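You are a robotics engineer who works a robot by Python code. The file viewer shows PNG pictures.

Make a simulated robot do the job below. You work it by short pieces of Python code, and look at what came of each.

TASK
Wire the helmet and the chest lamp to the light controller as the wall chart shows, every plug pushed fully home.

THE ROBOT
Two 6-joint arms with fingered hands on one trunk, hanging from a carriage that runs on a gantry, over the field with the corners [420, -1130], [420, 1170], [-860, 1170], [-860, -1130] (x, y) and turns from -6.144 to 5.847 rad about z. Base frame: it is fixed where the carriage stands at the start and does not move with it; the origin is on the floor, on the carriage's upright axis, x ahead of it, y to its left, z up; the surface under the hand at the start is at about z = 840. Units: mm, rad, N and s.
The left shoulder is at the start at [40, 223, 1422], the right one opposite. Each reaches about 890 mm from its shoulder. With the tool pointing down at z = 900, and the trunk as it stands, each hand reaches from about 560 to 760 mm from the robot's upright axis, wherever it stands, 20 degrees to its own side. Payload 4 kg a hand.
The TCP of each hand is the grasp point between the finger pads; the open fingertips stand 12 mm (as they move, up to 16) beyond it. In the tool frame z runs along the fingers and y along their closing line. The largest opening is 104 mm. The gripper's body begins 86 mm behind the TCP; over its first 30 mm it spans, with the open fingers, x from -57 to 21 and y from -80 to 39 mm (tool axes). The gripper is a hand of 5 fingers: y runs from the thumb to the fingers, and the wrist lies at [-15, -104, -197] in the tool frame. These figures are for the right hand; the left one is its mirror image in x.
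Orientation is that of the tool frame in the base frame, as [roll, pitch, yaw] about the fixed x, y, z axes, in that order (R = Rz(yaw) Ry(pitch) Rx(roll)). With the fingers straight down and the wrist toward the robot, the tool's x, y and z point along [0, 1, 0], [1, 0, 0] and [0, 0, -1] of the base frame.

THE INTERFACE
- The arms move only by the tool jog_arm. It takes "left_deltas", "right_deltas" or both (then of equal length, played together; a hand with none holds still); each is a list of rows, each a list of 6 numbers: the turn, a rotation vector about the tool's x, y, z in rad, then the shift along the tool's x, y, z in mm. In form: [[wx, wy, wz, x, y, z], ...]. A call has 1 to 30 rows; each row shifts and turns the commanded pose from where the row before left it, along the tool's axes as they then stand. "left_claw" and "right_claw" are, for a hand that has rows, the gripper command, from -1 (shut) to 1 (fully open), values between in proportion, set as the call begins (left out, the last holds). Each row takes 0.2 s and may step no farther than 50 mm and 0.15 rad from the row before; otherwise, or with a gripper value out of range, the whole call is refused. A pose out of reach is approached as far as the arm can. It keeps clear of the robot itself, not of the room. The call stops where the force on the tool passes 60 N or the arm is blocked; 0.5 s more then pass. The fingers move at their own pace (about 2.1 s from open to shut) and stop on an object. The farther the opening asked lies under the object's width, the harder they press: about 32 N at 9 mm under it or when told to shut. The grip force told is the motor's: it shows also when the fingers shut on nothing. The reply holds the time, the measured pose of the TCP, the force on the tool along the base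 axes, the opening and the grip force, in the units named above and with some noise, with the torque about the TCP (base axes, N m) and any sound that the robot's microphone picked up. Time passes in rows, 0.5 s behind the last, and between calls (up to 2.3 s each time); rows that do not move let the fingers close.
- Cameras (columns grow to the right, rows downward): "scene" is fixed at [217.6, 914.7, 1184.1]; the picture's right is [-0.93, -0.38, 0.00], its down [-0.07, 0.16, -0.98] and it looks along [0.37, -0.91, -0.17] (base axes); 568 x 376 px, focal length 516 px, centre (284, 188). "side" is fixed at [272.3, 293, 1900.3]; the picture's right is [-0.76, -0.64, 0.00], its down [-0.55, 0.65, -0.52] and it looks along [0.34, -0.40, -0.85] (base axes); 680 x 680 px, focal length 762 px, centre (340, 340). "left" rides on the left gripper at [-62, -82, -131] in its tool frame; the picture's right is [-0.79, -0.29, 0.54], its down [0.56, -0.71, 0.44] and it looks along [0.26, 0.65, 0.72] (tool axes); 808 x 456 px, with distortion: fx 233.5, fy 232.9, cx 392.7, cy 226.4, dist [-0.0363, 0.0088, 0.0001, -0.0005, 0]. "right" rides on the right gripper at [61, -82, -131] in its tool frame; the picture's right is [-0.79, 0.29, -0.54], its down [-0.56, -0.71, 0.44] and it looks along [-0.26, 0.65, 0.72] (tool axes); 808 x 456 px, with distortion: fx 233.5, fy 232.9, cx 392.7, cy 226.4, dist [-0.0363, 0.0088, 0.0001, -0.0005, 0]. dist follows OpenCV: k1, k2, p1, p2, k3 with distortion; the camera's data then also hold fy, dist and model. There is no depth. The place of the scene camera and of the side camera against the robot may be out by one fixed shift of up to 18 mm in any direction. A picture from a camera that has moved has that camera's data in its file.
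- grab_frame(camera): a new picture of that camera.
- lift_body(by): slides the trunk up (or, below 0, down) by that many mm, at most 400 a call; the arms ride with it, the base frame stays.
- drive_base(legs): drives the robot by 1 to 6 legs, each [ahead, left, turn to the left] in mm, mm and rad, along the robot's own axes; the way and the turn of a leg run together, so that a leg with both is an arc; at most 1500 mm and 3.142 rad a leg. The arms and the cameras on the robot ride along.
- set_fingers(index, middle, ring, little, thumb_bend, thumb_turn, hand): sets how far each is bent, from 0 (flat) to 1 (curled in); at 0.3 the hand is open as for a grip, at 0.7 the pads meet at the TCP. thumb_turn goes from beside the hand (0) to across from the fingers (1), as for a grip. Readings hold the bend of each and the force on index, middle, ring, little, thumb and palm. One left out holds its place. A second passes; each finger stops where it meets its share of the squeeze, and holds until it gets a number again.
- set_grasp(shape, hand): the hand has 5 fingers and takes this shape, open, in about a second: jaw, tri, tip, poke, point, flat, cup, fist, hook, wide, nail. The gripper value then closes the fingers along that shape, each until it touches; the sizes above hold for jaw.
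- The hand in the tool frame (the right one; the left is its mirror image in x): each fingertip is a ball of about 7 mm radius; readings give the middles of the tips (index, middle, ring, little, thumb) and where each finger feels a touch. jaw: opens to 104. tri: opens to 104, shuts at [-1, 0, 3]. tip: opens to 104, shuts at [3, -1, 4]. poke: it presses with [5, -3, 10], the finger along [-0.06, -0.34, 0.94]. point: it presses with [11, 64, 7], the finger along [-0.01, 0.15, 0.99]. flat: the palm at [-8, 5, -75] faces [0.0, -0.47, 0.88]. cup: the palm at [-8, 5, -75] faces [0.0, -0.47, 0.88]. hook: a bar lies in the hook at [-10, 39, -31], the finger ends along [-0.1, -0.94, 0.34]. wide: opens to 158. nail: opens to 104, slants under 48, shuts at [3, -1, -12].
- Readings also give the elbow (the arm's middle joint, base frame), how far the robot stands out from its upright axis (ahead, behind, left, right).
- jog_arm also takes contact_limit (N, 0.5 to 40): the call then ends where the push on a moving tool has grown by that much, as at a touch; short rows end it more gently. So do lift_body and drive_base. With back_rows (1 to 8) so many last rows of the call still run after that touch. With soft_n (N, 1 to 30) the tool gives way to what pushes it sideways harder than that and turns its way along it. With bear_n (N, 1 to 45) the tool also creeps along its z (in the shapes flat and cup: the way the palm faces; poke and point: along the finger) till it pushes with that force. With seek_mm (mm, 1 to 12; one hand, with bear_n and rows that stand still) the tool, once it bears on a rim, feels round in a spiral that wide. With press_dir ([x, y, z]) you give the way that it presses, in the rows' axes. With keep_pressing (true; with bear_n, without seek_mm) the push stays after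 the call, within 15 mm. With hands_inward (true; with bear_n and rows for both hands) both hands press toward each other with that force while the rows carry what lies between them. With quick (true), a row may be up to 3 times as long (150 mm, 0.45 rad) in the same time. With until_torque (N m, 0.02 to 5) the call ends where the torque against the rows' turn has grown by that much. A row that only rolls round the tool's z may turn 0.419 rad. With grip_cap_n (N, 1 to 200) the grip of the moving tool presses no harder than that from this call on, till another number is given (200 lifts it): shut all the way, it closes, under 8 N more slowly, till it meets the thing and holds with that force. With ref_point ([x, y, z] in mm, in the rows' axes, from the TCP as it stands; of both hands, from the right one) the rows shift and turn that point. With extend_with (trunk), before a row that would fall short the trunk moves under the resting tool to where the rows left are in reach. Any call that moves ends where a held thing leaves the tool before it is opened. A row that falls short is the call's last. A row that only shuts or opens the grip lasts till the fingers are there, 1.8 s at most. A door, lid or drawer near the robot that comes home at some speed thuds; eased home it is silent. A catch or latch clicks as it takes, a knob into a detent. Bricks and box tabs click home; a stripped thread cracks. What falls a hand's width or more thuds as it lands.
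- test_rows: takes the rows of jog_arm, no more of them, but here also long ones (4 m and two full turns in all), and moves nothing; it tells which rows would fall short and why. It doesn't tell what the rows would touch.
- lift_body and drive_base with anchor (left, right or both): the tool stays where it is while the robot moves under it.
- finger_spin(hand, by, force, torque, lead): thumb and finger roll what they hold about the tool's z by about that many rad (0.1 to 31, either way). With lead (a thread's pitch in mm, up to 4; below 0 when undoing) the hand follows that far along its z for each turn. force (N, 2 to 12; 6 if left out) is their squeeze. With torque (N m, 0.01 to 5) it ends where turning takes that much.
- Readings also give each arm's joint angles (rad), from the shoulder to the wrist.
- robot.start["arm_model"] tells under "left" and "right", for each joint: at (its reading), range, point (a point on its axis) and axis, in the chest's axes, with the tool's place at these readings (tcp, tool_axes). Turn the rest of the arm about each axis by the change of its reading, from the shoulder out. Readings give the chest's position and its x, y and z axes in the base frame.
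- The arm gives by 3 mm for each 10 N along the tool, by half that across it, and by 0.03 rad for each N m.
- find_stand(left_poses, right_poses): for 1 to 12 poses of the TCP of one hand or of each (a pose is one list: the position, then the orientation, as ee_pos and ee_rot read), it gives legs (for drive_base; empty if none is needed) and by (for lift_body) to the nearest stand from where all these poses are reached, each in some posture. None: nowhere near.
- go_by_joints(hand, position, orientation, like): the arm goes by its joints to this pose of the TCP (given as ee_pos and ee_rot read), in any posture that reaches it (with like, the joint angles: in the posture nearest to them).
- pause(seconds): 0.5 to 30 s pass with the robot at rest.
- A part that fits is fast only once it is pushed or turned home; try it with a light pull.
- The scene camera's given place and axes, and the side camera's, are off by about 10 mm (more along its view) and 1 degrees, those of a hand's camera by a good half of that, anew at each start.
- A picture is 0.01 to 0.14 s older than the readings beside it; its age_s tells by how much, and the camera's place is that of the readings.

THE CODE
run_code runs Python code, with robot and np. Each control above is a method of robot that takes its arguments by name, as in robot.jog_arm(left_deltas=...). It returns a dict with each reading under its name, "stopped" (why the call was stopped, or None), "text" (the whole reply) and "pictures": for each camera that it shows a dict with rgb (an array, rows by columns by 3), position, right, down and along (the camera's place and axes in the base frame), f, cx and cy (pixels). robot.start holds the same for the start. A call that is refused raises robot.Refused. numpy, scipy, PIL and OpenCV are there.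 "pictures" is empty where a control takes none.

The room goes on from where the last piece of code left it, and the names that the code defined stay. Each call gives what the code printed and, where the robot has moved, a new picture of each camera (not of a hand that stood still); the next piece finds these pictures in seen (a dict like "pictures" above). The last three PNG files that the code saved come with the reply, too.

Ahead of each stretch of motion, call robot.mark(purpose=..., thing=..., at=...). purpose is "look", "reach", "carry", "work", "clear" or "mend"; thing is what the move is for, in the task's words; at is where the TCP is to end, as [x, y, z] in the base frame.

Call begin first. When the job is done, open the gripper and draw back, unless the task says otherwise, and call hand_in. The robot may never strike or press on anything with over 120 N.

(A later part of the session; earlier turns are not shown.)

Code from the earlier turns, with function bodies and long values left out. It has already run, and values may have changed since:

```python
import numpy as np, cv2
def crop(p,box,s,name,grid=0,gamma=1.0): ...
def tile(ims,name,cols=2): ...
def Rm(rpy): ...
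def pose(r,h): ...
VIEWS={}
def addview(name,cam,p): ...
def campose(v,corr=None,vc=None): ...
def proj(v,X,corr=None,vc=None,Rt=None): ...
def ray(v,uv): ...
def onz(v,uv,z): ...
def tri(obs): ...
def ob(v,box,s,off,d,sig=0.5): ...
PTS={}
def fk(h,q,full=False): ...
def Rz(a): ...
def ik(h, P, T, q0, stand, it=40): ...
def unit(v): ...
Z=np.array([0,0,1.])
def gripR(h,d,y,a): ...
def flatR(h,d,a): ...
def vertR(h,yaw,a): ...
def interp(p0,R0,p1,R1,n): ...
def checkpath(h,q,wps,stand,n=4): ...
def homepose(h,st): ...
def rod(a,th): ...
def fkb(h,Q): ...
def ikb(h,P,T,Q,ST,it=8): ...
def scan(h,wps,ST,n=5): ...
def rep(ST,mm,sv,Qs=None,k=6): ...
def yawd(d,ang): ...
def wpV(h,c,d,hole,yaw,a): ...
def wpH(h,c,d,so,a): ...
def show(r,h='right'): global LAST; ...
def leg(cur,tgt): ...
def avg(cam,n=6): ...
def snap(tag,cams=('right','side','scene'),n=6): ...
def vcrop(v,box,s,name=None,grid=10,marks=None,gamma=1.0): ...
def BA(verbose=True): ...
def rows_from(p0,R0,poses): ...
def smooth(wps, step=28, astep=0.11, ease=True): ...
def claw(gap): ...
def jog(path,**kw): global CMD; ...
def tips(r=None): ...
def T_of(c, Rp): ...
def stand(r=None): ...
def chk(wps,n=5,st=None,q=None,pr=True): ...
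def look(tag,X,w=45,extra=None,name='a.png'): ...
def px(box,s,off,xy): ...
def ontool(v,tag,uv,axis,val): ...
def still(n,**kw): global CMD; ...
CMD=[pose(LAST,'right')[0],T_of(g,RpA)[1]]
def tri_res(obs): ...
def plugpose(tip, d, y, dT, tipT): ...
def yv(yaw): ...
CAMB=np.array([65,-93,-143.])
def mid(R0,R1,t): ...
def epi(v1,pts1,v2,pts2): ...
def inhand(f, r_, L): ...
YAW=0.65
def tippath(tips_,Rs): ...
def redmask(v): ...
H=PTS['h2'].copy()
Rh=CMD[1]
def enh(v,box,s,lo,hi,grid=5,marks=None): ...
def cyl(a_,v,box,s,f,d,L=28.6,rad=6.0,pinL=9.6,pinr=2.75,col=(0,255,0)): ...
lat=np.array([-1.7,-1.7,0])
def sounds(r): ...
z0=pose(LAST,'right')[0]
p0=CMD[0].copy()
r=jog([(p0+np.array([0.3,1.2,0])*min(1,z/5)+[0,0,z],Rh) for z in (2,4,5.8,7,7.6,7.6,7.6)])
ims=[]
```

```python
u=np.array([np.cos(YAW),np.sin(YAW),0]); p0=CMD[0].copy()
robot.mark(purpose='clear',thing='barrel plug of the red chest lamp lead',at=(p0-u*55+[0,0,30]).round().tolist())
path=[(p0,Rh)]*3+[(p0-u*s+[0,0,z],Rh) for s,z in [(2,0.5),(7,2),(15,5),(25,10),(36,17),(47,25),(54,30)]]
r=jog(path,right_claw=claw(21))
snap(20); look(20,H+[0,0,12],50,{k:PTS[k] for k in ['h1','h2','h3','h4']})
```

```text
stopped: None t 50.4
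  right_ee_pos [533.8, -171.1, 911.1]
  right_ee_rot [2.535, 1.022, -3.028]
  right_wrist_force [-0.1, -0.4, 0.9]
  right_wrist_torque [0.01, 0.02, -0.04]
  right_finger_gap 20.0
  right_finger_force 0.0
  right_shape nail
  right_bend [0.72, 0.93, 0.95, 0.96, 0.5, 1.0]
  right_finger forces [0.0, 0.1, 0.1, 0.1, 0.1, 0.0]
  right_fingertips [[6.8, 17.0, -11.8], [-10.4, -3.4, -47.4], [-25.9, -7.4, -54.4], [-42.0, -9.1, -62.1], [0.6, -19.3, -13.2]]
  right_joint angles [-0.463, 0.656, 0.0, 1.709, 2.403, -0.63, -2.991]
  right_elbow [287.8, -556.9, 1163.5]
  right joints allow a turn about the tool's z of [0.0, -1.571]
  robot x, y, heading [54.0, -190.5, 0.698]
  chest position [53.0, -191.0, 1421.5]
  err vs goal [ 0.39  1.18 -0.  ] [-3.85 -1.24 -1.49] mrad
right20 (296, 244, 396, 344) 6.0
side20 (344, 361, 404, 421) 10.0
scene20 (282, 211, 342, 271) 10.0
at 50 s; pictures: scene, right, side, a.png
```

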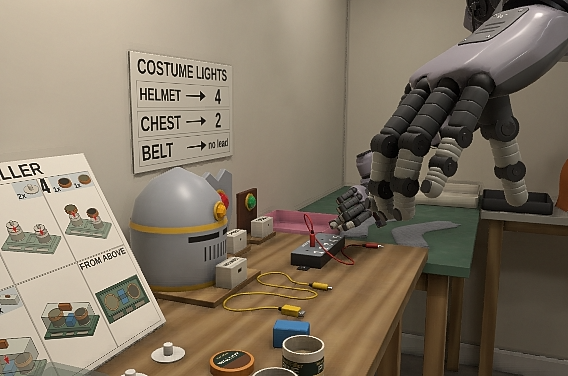

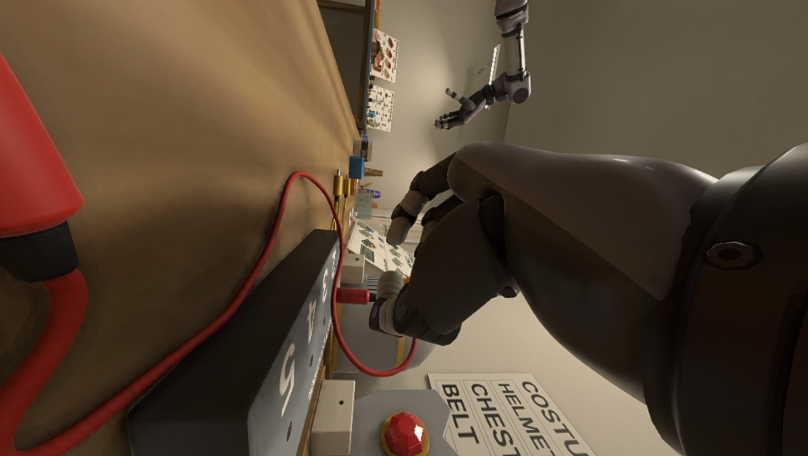

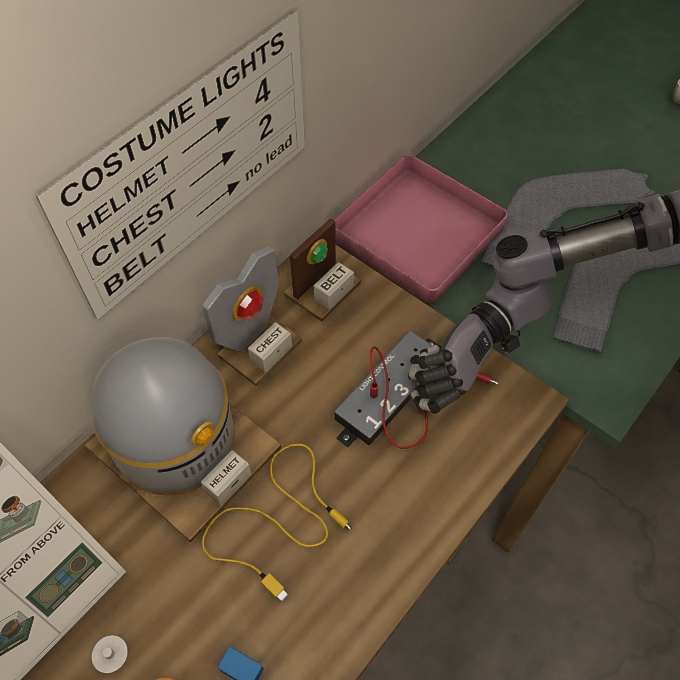

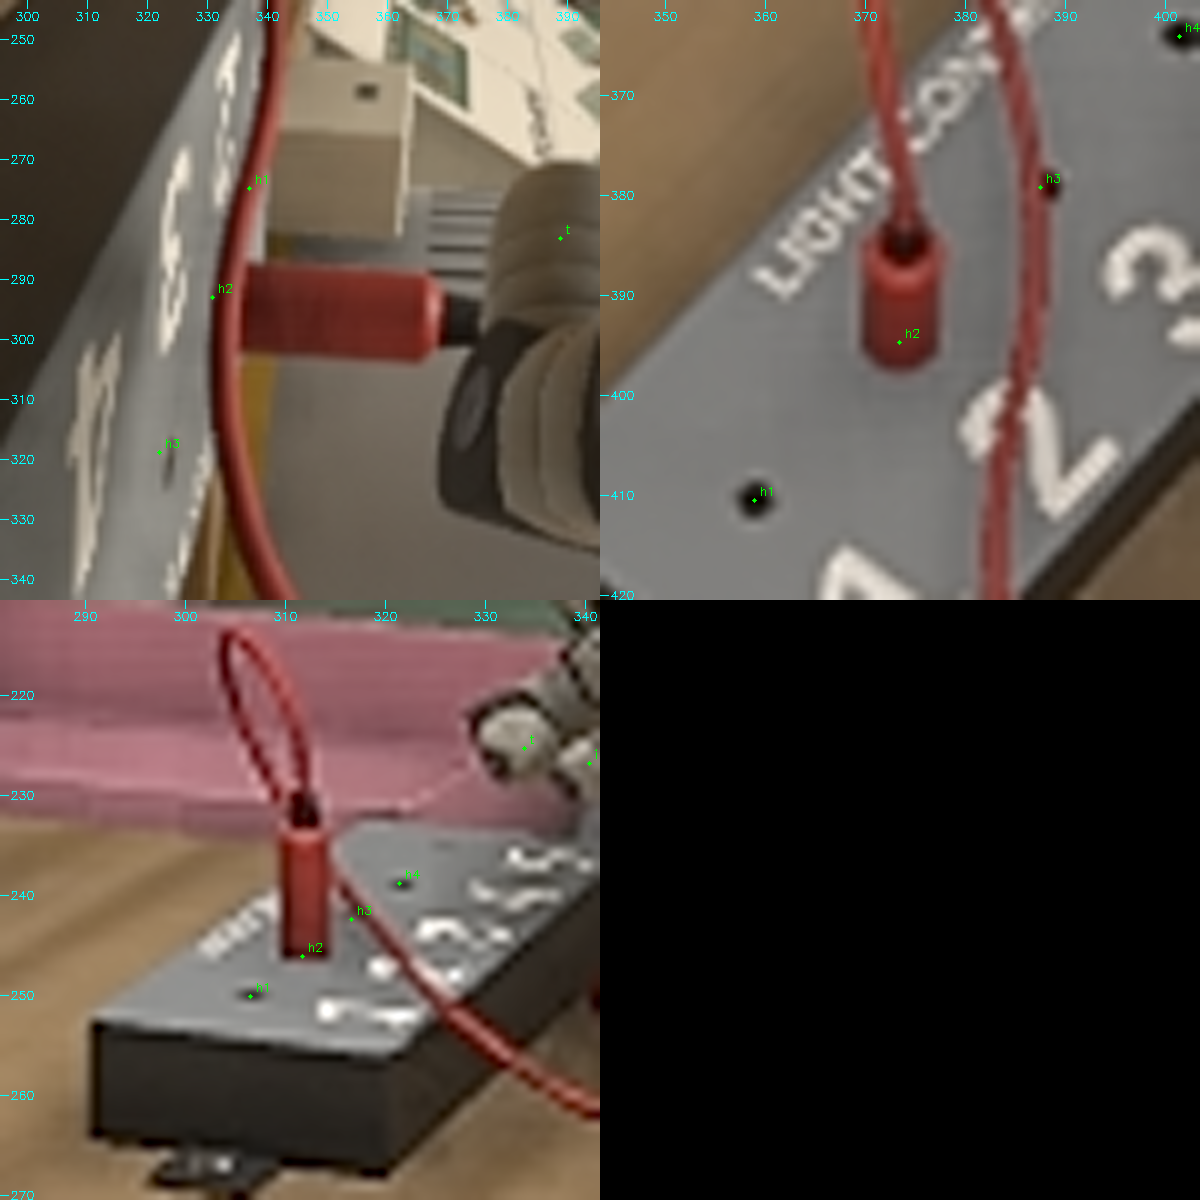

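```python
snap(20,n=16)
ims=[]
for tag in (18,20):
  for v,b in [('scene',(298,224,326,252)),('side',(360,374,388,402))]:
    ims.append(cyl(enh(v+str(tag),b,21,15,170),v+str(tag),b,21,H,-Z))
tile(ims,'a.png')
for tag in (15,16,17,18,19,20):
    a_=VIEWS['scene%d'%tag]['rgb']; print(tag,a_[228:238,311:313,0].mean(1).round(), a_[243:250,310:312,1].mean(1).round())
for tag in (15,16,17,18,19,20):
    a_=VIEWS['side%d'%tag]['rgb']; print(tag,a_[382:393,373:375,0].mean(1).round())
tile([enh('right20',(320,275,380,315),16,20,180)],'b.png',1)
```

```text
15 [ 29.  27.  40. 156. 102.  95.  96.  87.  82.  88.] [ 18.  70.  70.  56. 107. 105. 108.]
16 [ 96.  57.  23.  40. 137. 120.  94.  95.  86.  73.] [ 15.  17.  52.  50.  93. 102. 104.]
17 [ 86.  87.  48.  30.  25.  42. 145. 116.  83.  85.] [ 24.  23.  24.  14.  87. 104. 105.]
18 [ 91. 118.  51.  30.  28.  38. 143. 114.  82.  88.] [ 24.  24.  23.  13.  87. 104. 105.]
19 [ 96.  99.  48.  30.  29.  42. 152. 117.  94.  94.] [ 23.  25.  22.  12.  89. 104. 106.]
20 [106. 134.  62.  41.  39.  54. 175. 138. 116. 116.] [ 18.  22.  19.  13. 109. 117. 117.]
15 [ 27.  33.  59. 115. 105.  82.  76.  67.  74.  93. 106.]
16 [ 38.  23.  22.  37.  89. 103.  78.  71.  66.  62.  96.]
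17 [ 73.  69.  57.  30.  27.  47. 115. 119.  88.  83.  76.]
18 [ 61.  62.  52.  29.  30.  51. 114. 120.  93.  82.  78.]
19 [ 67.  63.  42.  27.  33.  64. 127. 115.  89.  84.  74.]
20 [ 85.  82.  49.  34.  41.  80. 150. 137. 104.  96.  91.]
at 50 s; pictures: a.png, b.png
```

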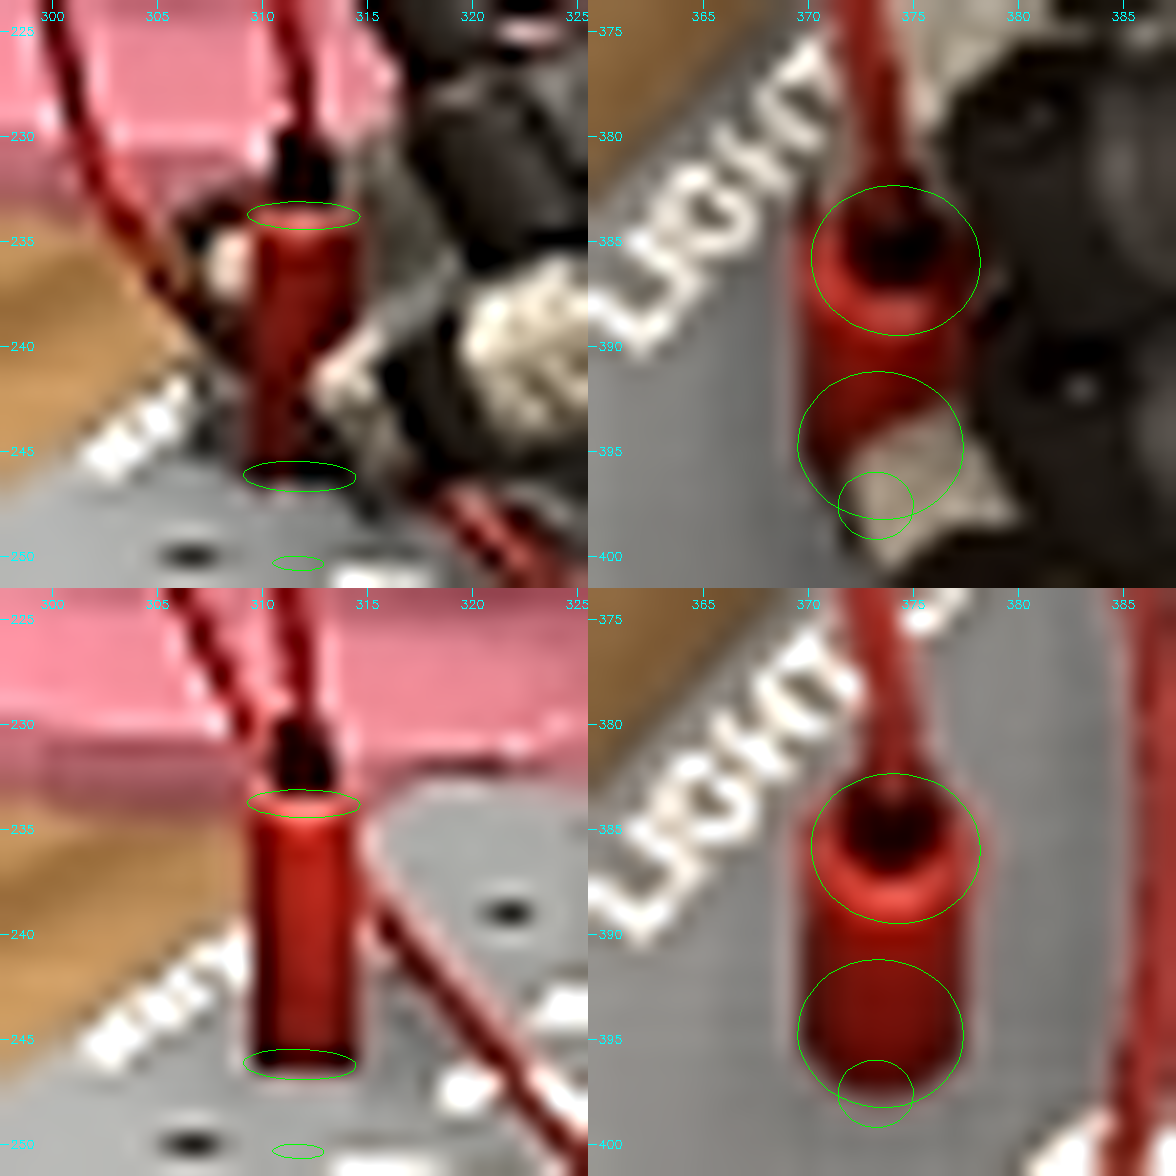

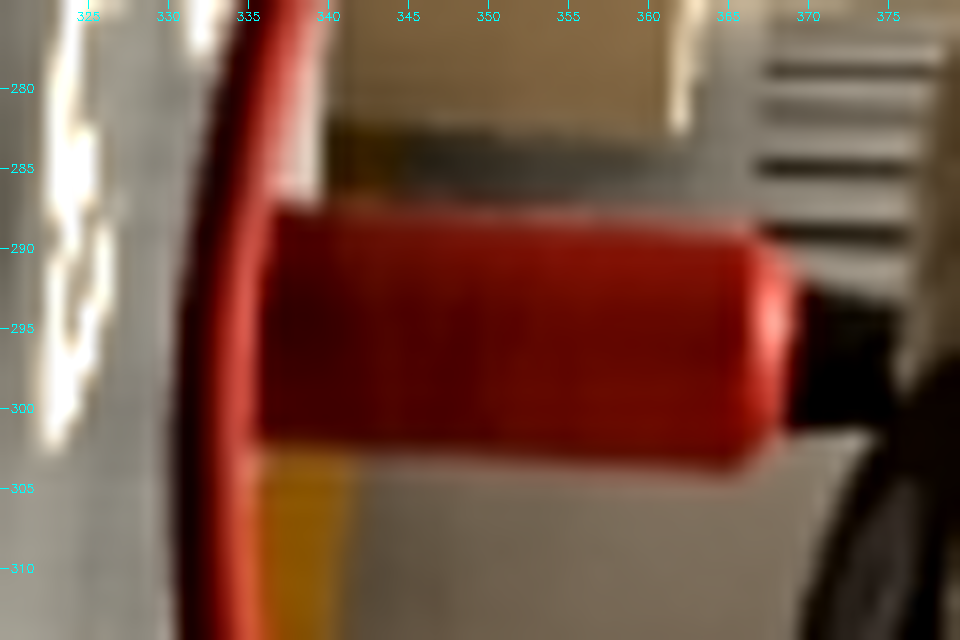

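```python
print(PTS['Yr'],PTS['Yf'],PTS['Yt'])
dB=unit((PTS['Yf']+PTS['Yt']-2*PTS['Yr'])*[1,1,0])
a=np.radians(27); RpB=flatR('right',dB,a)
PC=np.array([3.8,-1.2,-12.5])
g=PTS['Yr']+dB*11.0; g[2]=848.0; print(g,dB)
Pg,Rg=T_of(g+[0,0,24],RpB)
w=[CMD,(np.array([505,-150,955.]),mid(CMD[1],Rg,0.25)),(np.array([485,-50,955.]),mid(CMD[1],Rg,0.8)),(Pg+[0,0,30],Rg),(Pg,Rg)]
chk(w[1:],6)
path=smooth(w,step=26,astep=0.1); print(len(path))
for p_,R_ in path[::2]: print((p_+R_@PC).round(),(p_+R_@CAMB).round(),(p_+R_@np.array([-48,20,-45.])).round(),(p_+R_@np.array([-15,-104,-197.])).round())
t=robot.test_rows(right_deltas=rows_from(*CMD,path))['text']; print(t)
```

```text
[509.01  29.68 846.77] [479.65  31.44 847.33] [470.7   31.84 847.21]
[498.03  30.32 848.  ] [-1.    0.06  0.  ]
[-0.57  0.56  0.    2.15  1.29 -0.48 -1.59] marg 0.17 sv 0.12 err 0.000 elbow [ 244. -561. 1160.] wrist [ 456. -336. 1069.] cam [ 420. -290.  985.]
[-0.07  0.07  0.    2.02  0.67 -1.42 -0.53] marg 0.34 sv 0.25 err 0.000 elbow [ 249. -350. 1077.] wrist [ 516. -183. 1132.] cam [ 435. -140. 1085.]
[ 0.22 -0.05  0.    1.48  0.61 -1.4  -0.42] marg 0.35 sv 0.39 err 0.000 elbow [ 296. -254. 1093.] wrist [ 568.  -87. 1065.] cam [ 480.  -39. 1039.]
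[ 0.24 -0.05  0.    1.37  0.62 -1.32 -0.48] marg 0.35 sv 0.40 err 0.000 elbow [ 301. -253. 1094.] wrist [ 568.  -87. 1035.] cam [ 480.  -39. 1009.]
21
[ 521. -180.  918.] [ 458. -337.  898.] [ 518. -181.  983.] [ 474. -375.  986.]
[ 508. -172.  943.] [ 434. -326.  943.] [ 514. -169. 1008.] [ 462. -360. 1029.]
[ 497. -159.  961.] [ 416. -308.  984.] [ 514. -153. 1023.] [ 456. -338. 1067.]
[ 491. -144.  963.] [ 407. -285. 1010.] [ 520. -135. 1021.] [ 460. -313. 1087.]
[ 487. -125.  965.] [ 404. -257. 1035.] [ 525. -115. 1016.] [ 468. -284. 1104.]
[ 484. -103.  966.] [ 408. -225. 1059.] [ 531.  -92. 1009.] [ 480. -252. 1117.]
[482. -78. 967.] [ 417. -188. 1080.] [ 537.  -68. 1001.] [ 498. -216. 1127.]
[484. -49. 968.] [ 433. -148. 1097.] [544. -41. 991.] [ 518. -179. 1132.]
[491.  -0. 943.] [ 456.  -89. 1085.] [554.   6. 957.] [ 544. -123. 1108.]
[498.  30. 900.] [ 479.  -49. 1050.] [563.  34. 905.] [ 568.  -86. 1063.]
[498.  30. 872.] [ 479.  -49. 1022.] [563.  34. 876.] [ 568.  -86. 1035.]
every row is in reach
right fingertips at the last pose, as now bent (base frame): [[500.0, 50.0, 872.0], [525.0, 22.0, 898.0], [541.0, 14.0, 897.0], [557.0, 8.0, 896.0], [496.0, 13.0, 872.0]]
at 50 s; pictures: scene, side
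```

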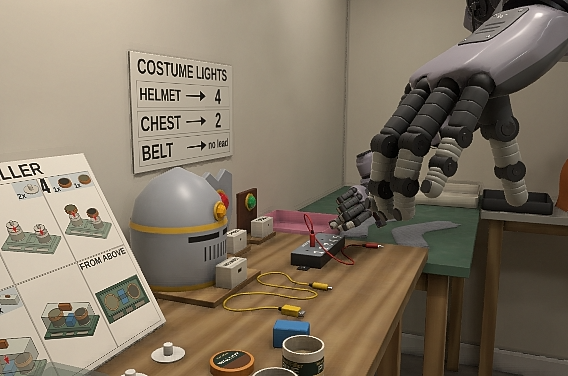

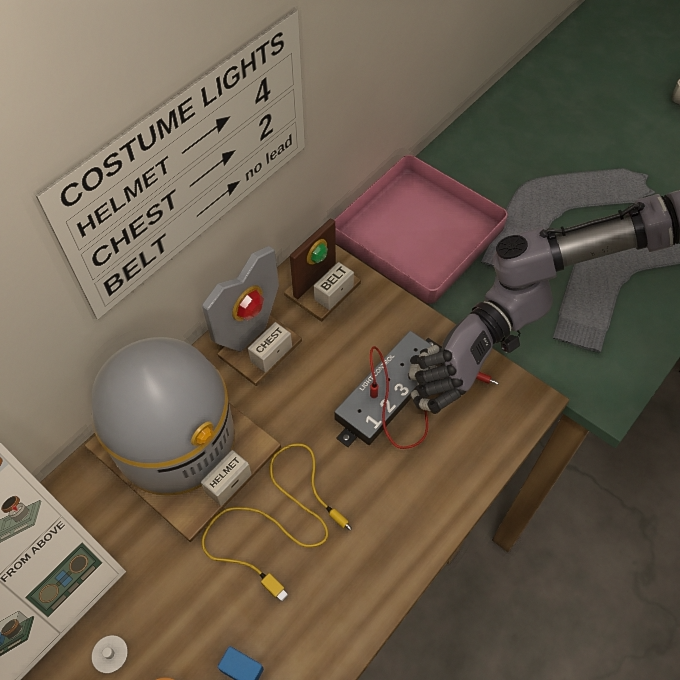

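```python
robot.mark(purpose='reach',thing='barrel plug of the yellow helmet lead',at=T_of(g,RpB)[0].round().tolist())
r=jog(path,right_claw=claw(21),grip_cap_n=8)
print(tips())
snap(21); look(21,g+[0,0,10],55,{k:PTS[k] for k in ['Yr','Yf','Yt']})
```

```text
stopped: None t 55.1
  right_ee_pos [497.0, 30.7, 860.7]
  right_ee_rot [-3.065, -0.464, 2.82]
  right_wrist_force [0.2, -0.4, 1.4]
  right_wrist_torque [-0.01, 0.01, -0.01]
  right_finger_gap 20.0
  right_finger_force 0.1
  right_shape nail
  right_bend [0.72, 0.93, 0.95, 0.96, 0.5, 1.0]
  right_finger forces [0.1, 0.0, 0.0, 0.0, 0.0, 0.1]
  right_fingertips [[6.8, 17.0, -11.8], [-10.4, -3.4, -47.4], [-25.9, -7.4, -54.4], [-42.0, -9.1, -62.1], [0.1, -18.7, -13.1]]
  right_joint angles [0.234, -0.051, 0.0, 1.372, 0.618, -1.326, -0.476]
  right_elbow [301.2, -253.0, 1093.9]
  right joints allow a turn about the tool's z of [0.524, -0.873]
  robot x, y, heading [54.0, -190.5, 0.698]
  chest position [53.1, -190.8, 1421.5]
  err vs goal [ 1.04 -0.57  1.62] [-1.29 -3.22  2.91] mrad
[[501.32  48.08 873.1 ]
 [526.08  21.26 898.54]
 [541.23  12.58 898.12]
 [557.85   5.87 897.9 ]
 [497.49  11.94 873.7 ]]
right21 (337, 213, 447, 323) 5.454545454545454
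side21 (306, 484, 366, 544) 10.0
scene21 (288, 250, 348, 310) 10.0
at 55 s; pictures: scene, right, side, a.png
```

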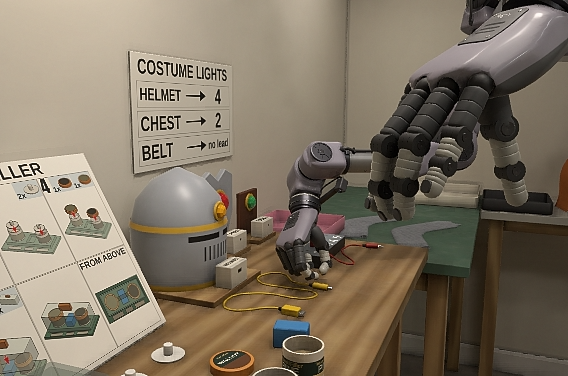

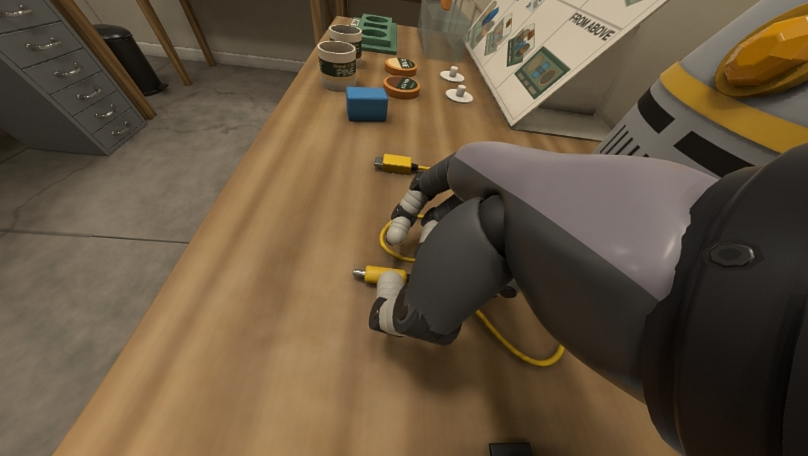

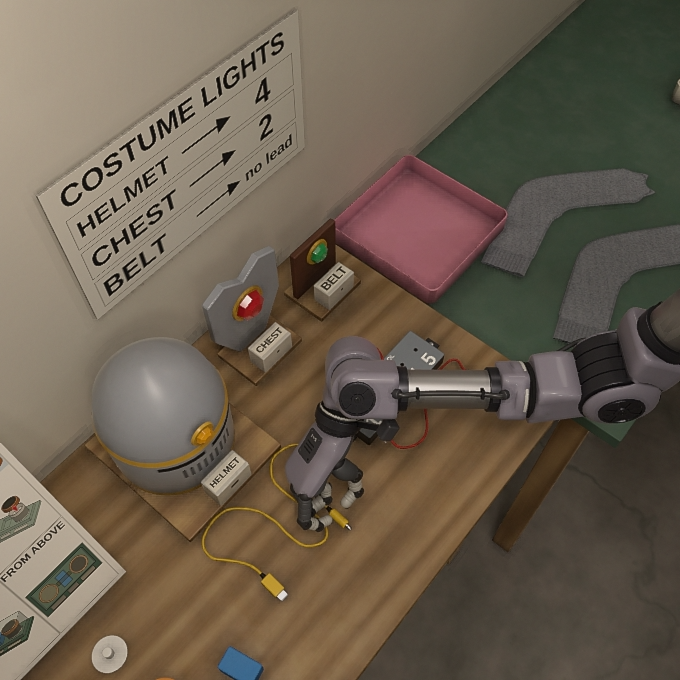

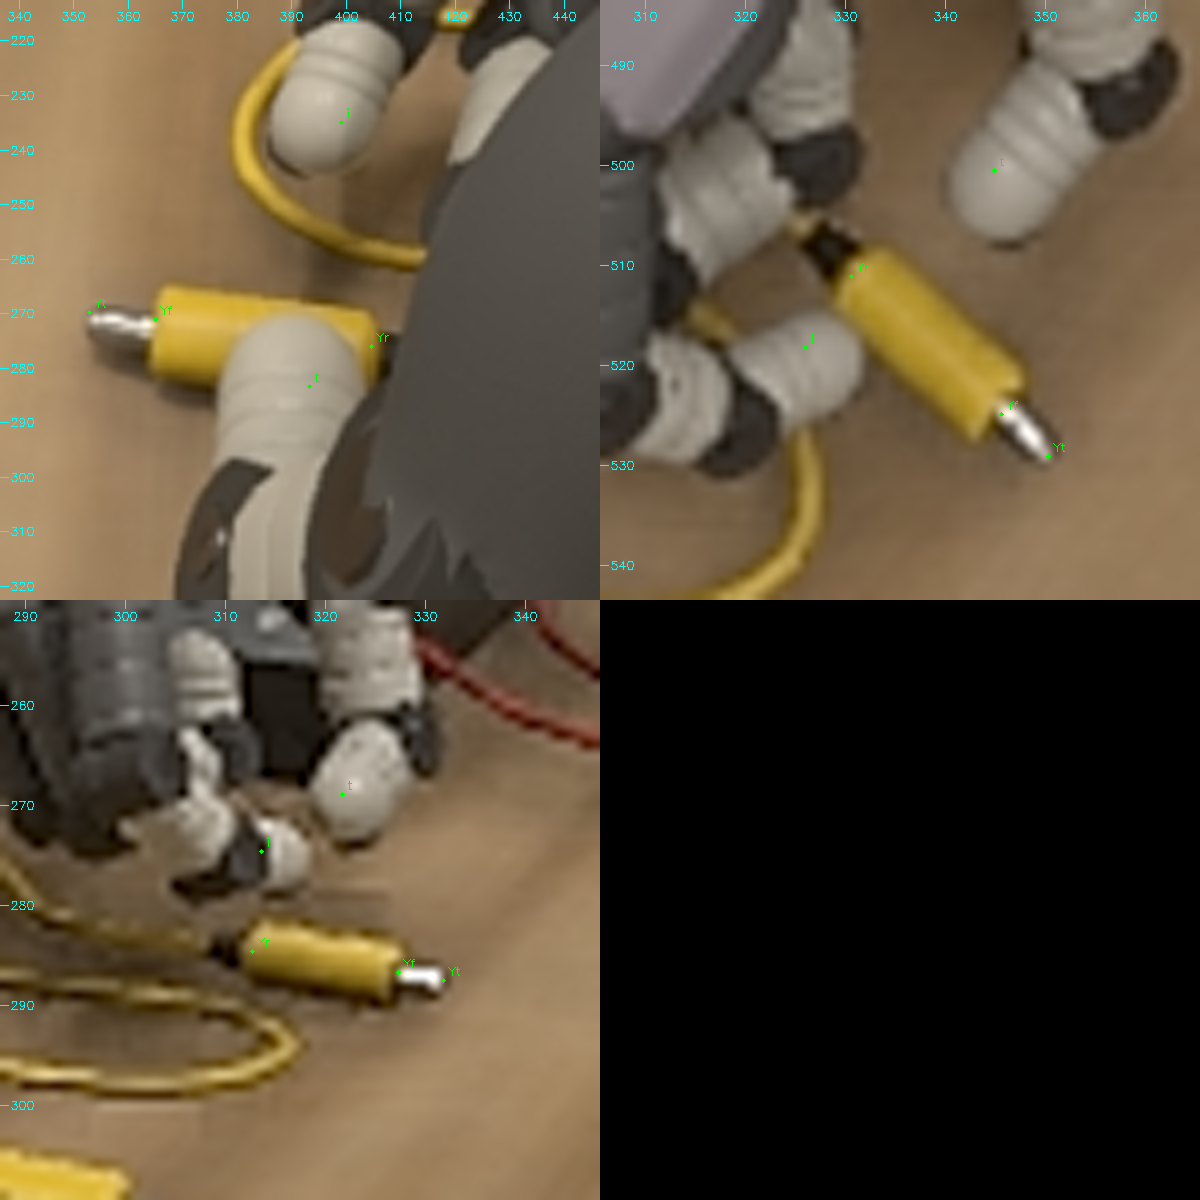

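```python
s_=600/110
print('idx',tri_res([('right21',px((337,213),s_,(0,0),(325,120))),('side21',px((306,484),10,(600,0),(813,365))),('scene21',px((288,250),10,(0,600),(275,857)))]))
print('thumb',tri_res([('right21',px((337,213),s_,(0,0),(293,385))),('side21',px((306,484),10,(600,0),(1000,190))),('scene21',px((288,250),10,(0,600),(354,803)))]))
print([onz('right21',px((337,213),s_,(0,0),q),842).round(1) for q in [(243,150),(275,205),(330,238),(400,258)]])
g=g+[0.3,-1.3,0]
r=jog([T_of(g+[0,0,z],RpB) for z in (19,14,9,5,2.5,0.5,-1,-2,-3,-4)],contact_limit=3)
print(tips())
snap(22); look(22,g,50)
```

```text
idx (array([498.96,  48.84, 872.59]), [[-0.5, -0.3], [0.2, -0.1], [-0.3, 0.1]])
thumb (array([495.38,  12.81, 872.47]), [[-0.7, -0.4], [0.2, -0.2], [-0.3, 0.1]])
[array([490.5,  63.1, 842. ]), array([495.7,  53.7, 842. ]), array([504. ,  48.7, 842. ]), array([514.4,  46.2, 842. ])]
stopped: stopped in row 8 (right hand): the force on the tool changed by as much as was asked; the commanded pose now lies on the row's line, as far along as the tool got t 57.2
  right_ee_pos [497.0, 30.5, 837.4]
  right_ee_rot [-3.067, -0.461, 2.82]
  right_wrist_force [0.0, -1.7, 1.5]
  right_wrist_torque [0.02, -0.02, 0.01]
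  right_finger_gap 20.8
  right_finger_force 0.2
  right_shape nail
  right_bend [0.72, 0.93, 0.95, 0.96, 0.5, 1.0]
  right_finger forces [0.0, 0.1, 0.1, 0.1, 0.0, 0.1]
  right_fingertips [[6.8, 15.6, -11.7], [-10.4, -3.4, -47.4], [-25.9, -7.4, -54.4], [-42.0, -9.1, -62.1], [-0.6, -18.2, -13.9]]
  right_joint angles [0.251, -0.047, 0.0, 1.274, 0.635, -1.26, -0.525]
  right_elbow [302.5, -250.3, 1097.4]
  right joints allow a turn about the tool's z of [0.524, -0.698]
  robot x, y, heading [54.0, -190.5, 0.698]
  chest position [53.0, -190.9, 1421.5]
  stopped in row 8 (right hand) the force on the tool changed by as much as was asked; the commanded pose now lies on the row's line, as far along as the tool got
  err vs goal [0.74 0.53 6.32] [-0.55 -6.63  2.01] mrad
[[500.85  46.53 849.83]
 [525.94  21.01 875.33]
 [541.08  12.31 874.96]
 [557.7    5.59 874.79]
 [498.52  11.95 850.76]]
right22 (343, 210, 443, 310) 6.0
side22 (307, 485, 367, 545) 10.0
scene22 (288, 255, 348, 315) 10.0
at 57 s; pictures: scene, right, side, a.png
```

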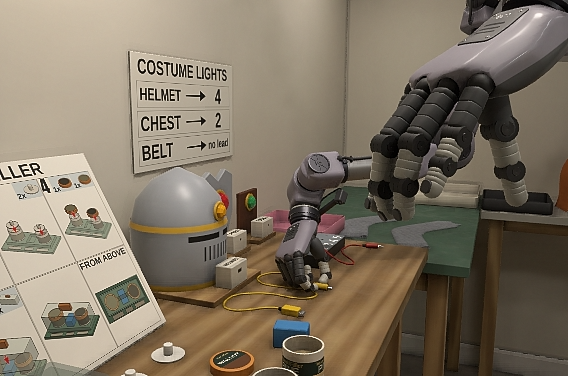

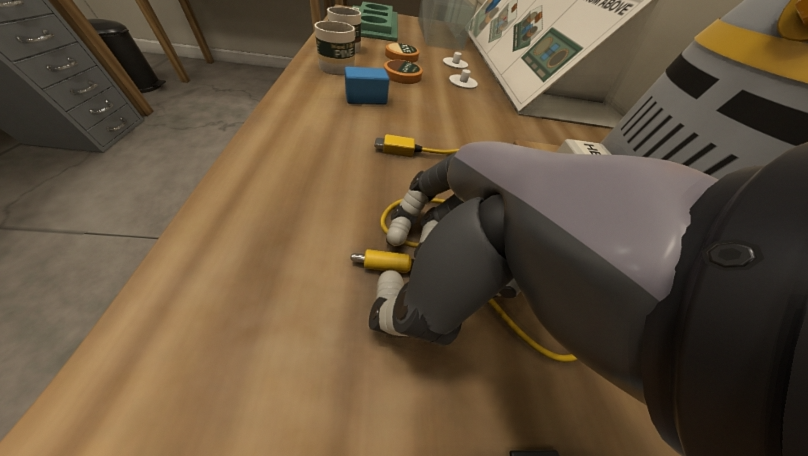

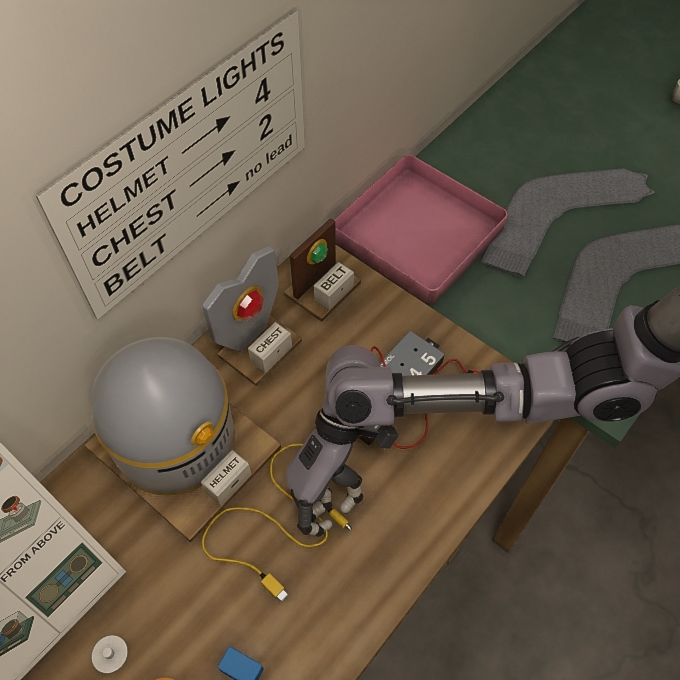

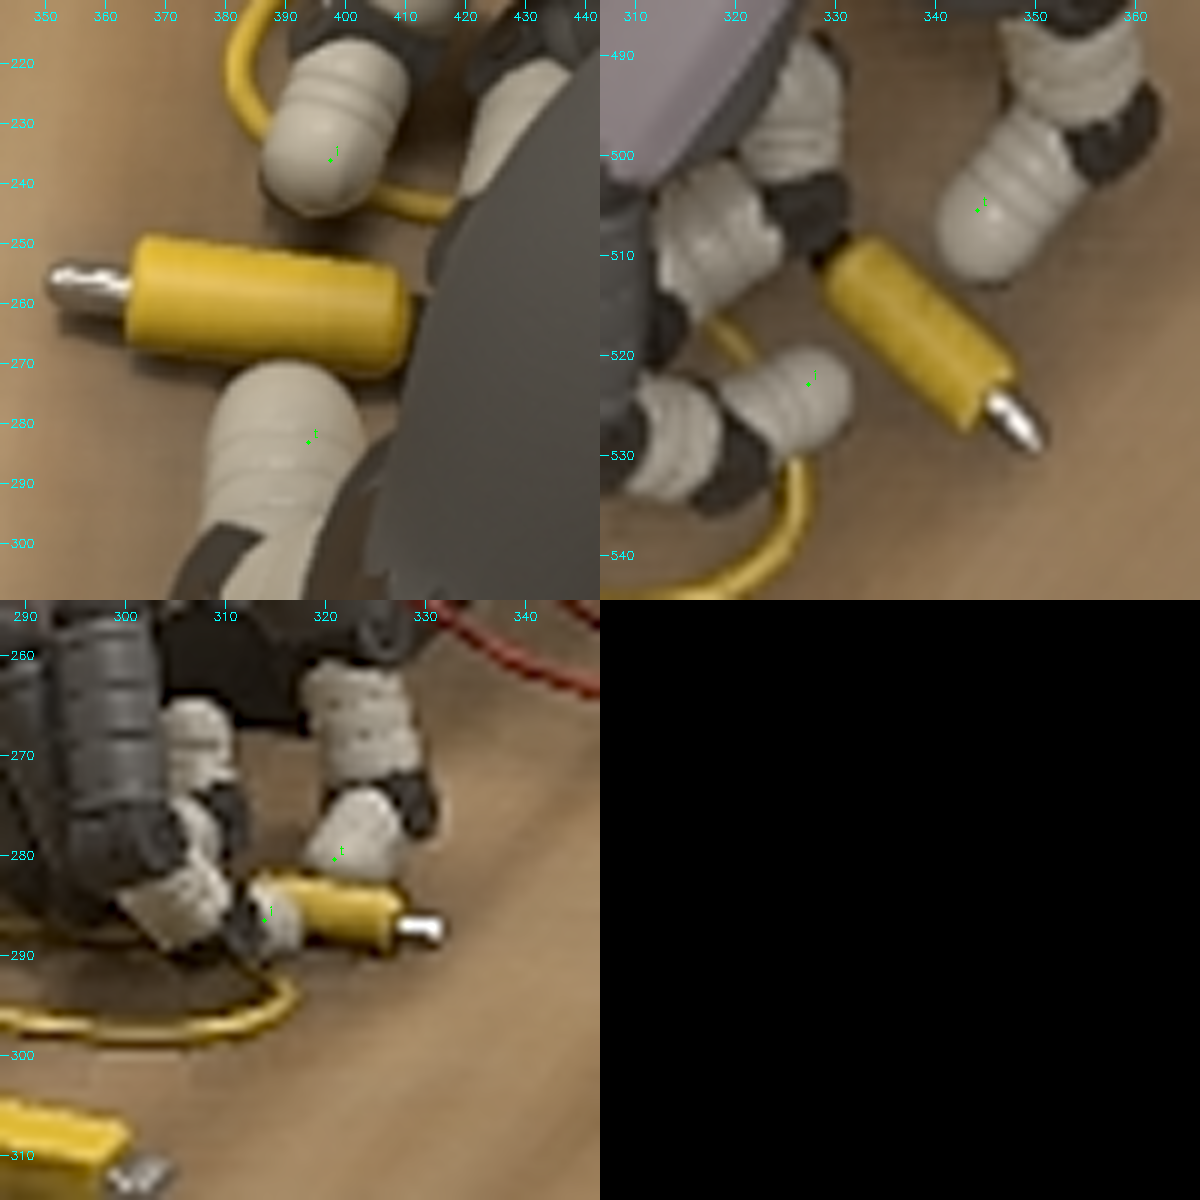

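```python
CMD[1]=T_of(g,RpB)[1]
r=still(6,right_claw=claw(16),bear_n=3,press_dir=(CMD[1].T@-Z).tolist())
print(tips())
if tips()[[0,4],2].mean()<849.9:
    r=still(4,right_claw=-1,grip_cap_n=8,bear_n=3,press_dir=(CMD[1].T@-Z).tolist())
    print(tips())
snap(23); look(23,g,50)
```

```text
stopped: None t 58.9
  right_ee_pos [497.3, 30.5, 837.2]
  right_ee_rot [-3.069, -0.462, 2.82]
  right_wrist_force [-0.9, -1.9, 3.9]
  right_mean force [-0.62, -0.11, 2.44]
  right_wrist_torque [0.11, 0.01, 0.02]
  right_finger_gap 15.0
  right_finger_force 0.1
  right_shape nail
  right_bend [0.73, 0.93, 0.95, 0.96, 0.5, 1.0]
  right_finger forces [0.1, 0.0, 0.1, 0.1, 0.0, 0.1]
  right_fingertips [[6.5, 12.4, -11.2], [-9.7, -4.3, -47.4], [-25.9, -7.4, -54.4], [-41.9, -9.5, -61.9], [0.7, -15.7, -13.3]]
  right_joint angles [0.251, -0.045, 0.0, 1.274, 0.639, -1.258, -0.527]
  right_elbow [302.5, -250.3, 1097.4]
  right joints allow a turn about the tool's z of [0.524, -0.698]
  robot x, y, heading [54.0, -190.5, 0.698]
  chest position [53.1, -190.8, 1421.5]
[[500.29  43.4  849.29]
 [525.39  20.24 875.47]
 [541.38  12.19 874.7 ]
 [557.71   5.12 874.4 ]
 [498.15  14.73 850.41]]
stopped: None t 60.7
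  right_ee_pos [497.0, 30.8, 837.4]
  right_ee_rot [-3.067, -0.461, 2.819]
  right_wrist_force [0.7, 0.7, 2.4]
  right_mean force [0.35, 0.99, 2.75]
  right_wrist_torque [0.04, -0.02, -0.03]
  right_finger_gap 6.4
  right_finger_force 7.7
  right_shape nail
  right_bend [0.75, 1.0, 1.0, 1.0, 0.5, 1.0]
  right_finger forces [6.3, 0.0, 0.1, 0.0, 6.3, 0.1]
  right_fingertips [[6.5, 8.4, -12.5], [-9.7, -4.3, -56.8], [-27.4, -5.5, -64.0], [-41.9, -7.6, -69.3], [-0.4, -11.4, -13.2]]
  right_touch [[3.3, 3.5, -8.9], None, None, None, [1.4, -7.7, -10.5]]
  right_joint angles [0.251, -0.047, 0.0, 1.276, 0.635, -1.26, -0.525]
  right_elbow [305.4, -252.3, 1096.0]
  right joints allow a turn about the tool's z of [0.524, -0.698]
  robot x, y, heading [54.0, -190.5, 0.698]
  chest position [53.2, -190.7, 1421.5]
[[499.42  39.8  850.89]
 [529.25  19.96 884.1 ]
 [547.15  13.28 882.74]
 [561.22   6.79 881.16]
 [499.96  18.86 849.77]]
right23 (343, 210, 443, 310) 6.0
side23 (307, 485, 367, 545) 10.0
scene23 (288, 255, 348, 315) 10.0
at 61 s; pictures: scene, right, side, a.png
```

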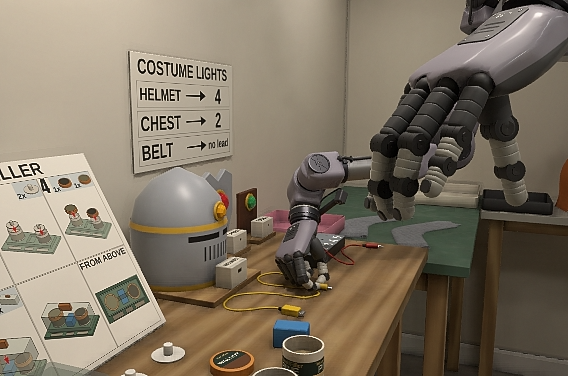

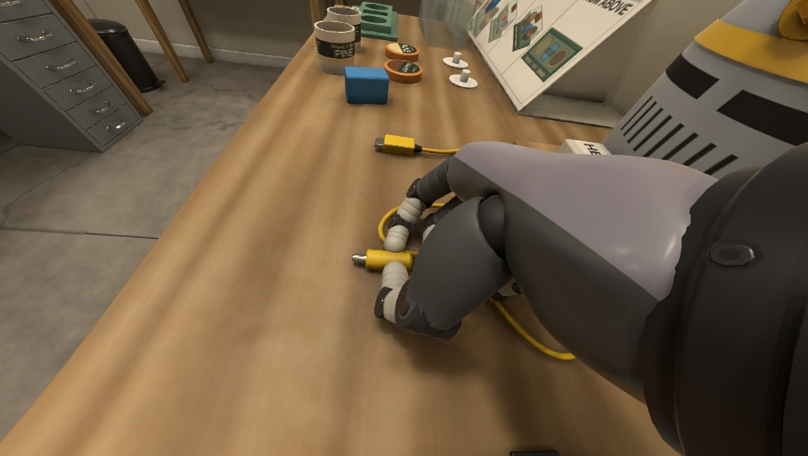

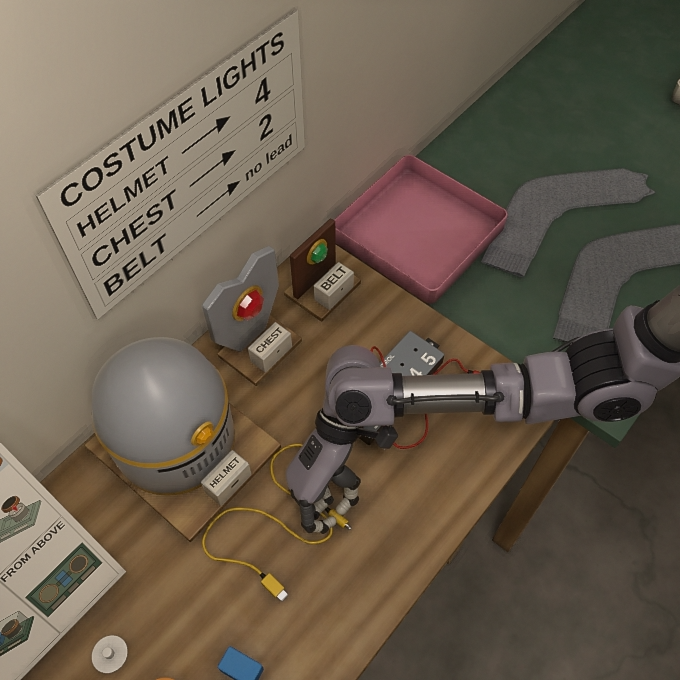

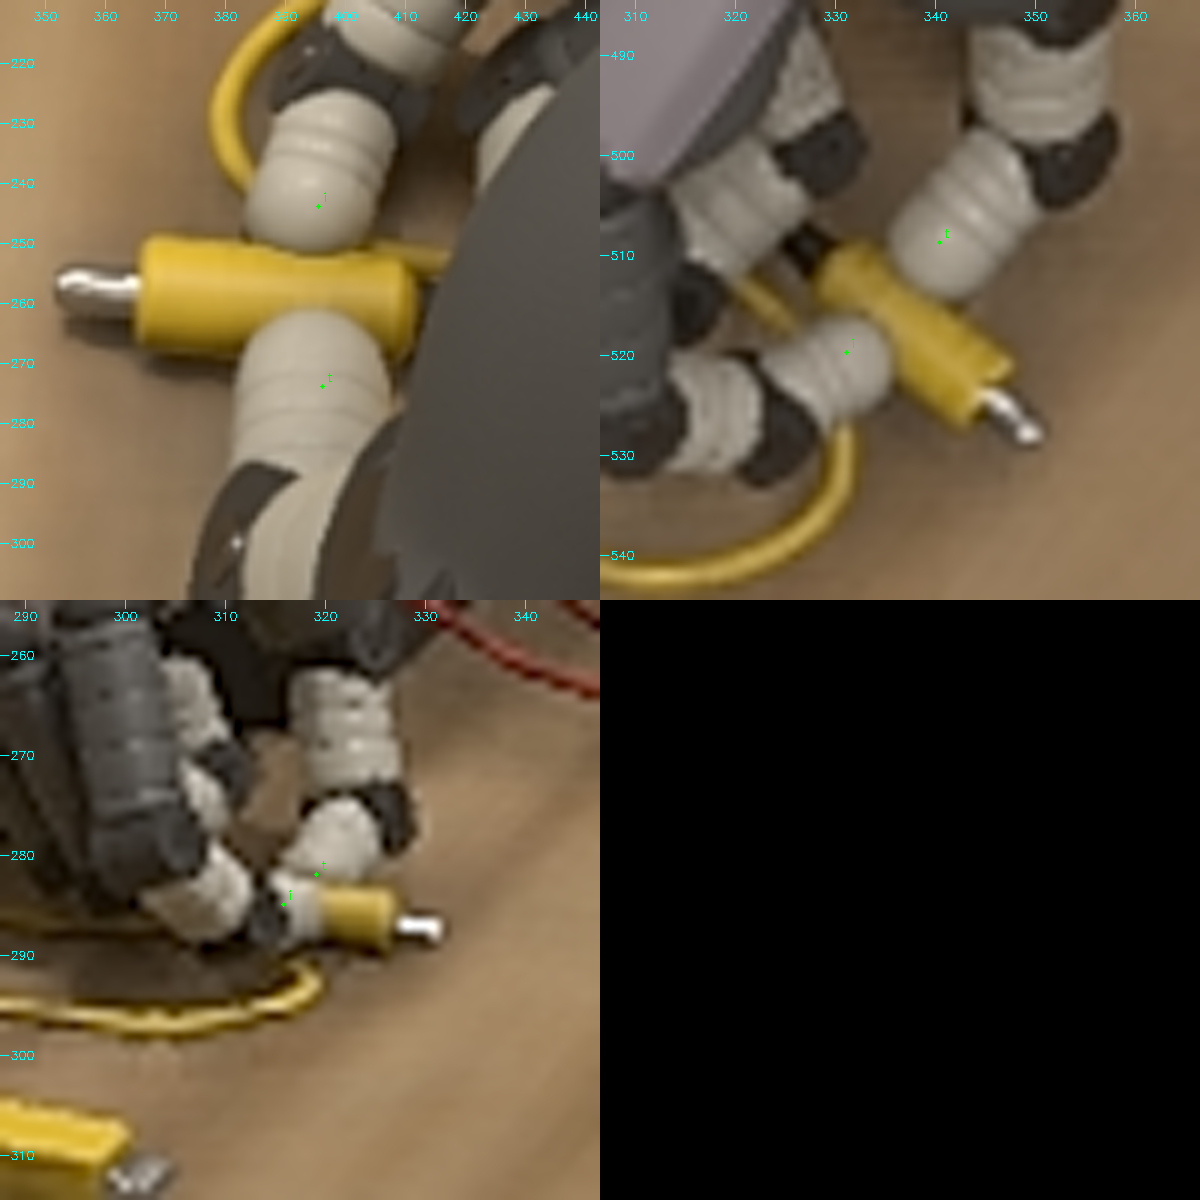

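```python
robot.mark(purpose='carry',thing='barrel plug of the yellow helmet lead',at=[572,-215,900])
p0=CMD[0].copy()
r=jog([(p0+[0,0,z],CMD[1]) for z in (3,9,17,25,32,37,40)])
print(tips())
snap(24); look(24,g+[0,0,40],50)
```

```text
stopped: None t 62.4
  right_ee_pos [496.1, 32.4, 876.3]
  right_ee_rot [-3.067, -0.461, 2.819]
  right_wrist_force [-0.3, -0.2, -1.1]
  right_wrist_torque [-0.02, 0.02, 0.0]
  right_finger_gap 5.6
  right_finger_force 4.7
  right_shape nail
  right_bend [0.75, 0.99, 1.0, 1.0, 0.5, 1.0]
  right_finger forces [3.9, 0.0, 0.0, 0.1, 3.7, 0.0]
  right_fingertips [[6.5, 8.4, -12.5], [-10.1, -1.8, -55.4], [-27.4, -4.9, -61.3], [-42.9, -7.9, -67.9], [-0.4, -11.4, -13.2]]
  right_touch [[3.7, 3.8, -8.4], None, None, None, [0.9, -6.4, -10.1]]
  right_joint angles [0.225, -0.054, 0.0, 1.433, 0.606, -1.367, -0.445]
  right_elbow [298.6, -252.7, 1094.1]
  right joints allow a turn about the tool's z of [0.524, -1.047]
  robot x, y, heading [54.0, -190.5, 0.698]
  chest position [53.1, -190.8, 1421.5]
  err vs goal [-0.9  1.6 -1.1] [-0.55 -6.63  1.01] mrad
[[498.52  41.4  889.79]
 [528.78  23.94 921.41]
 [545.22  15.65 919.19]
 [560.46   7.91 918.39]
 [499.06  20.46 888.67]]
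right24 (346, 211, 446, 311) 6.0
side24 (307, 476, 367, 536) 10.0
scene24 (289, 234, 349, 294) 10.0
at 62 s; pictures: scene, right, side, a.png
```

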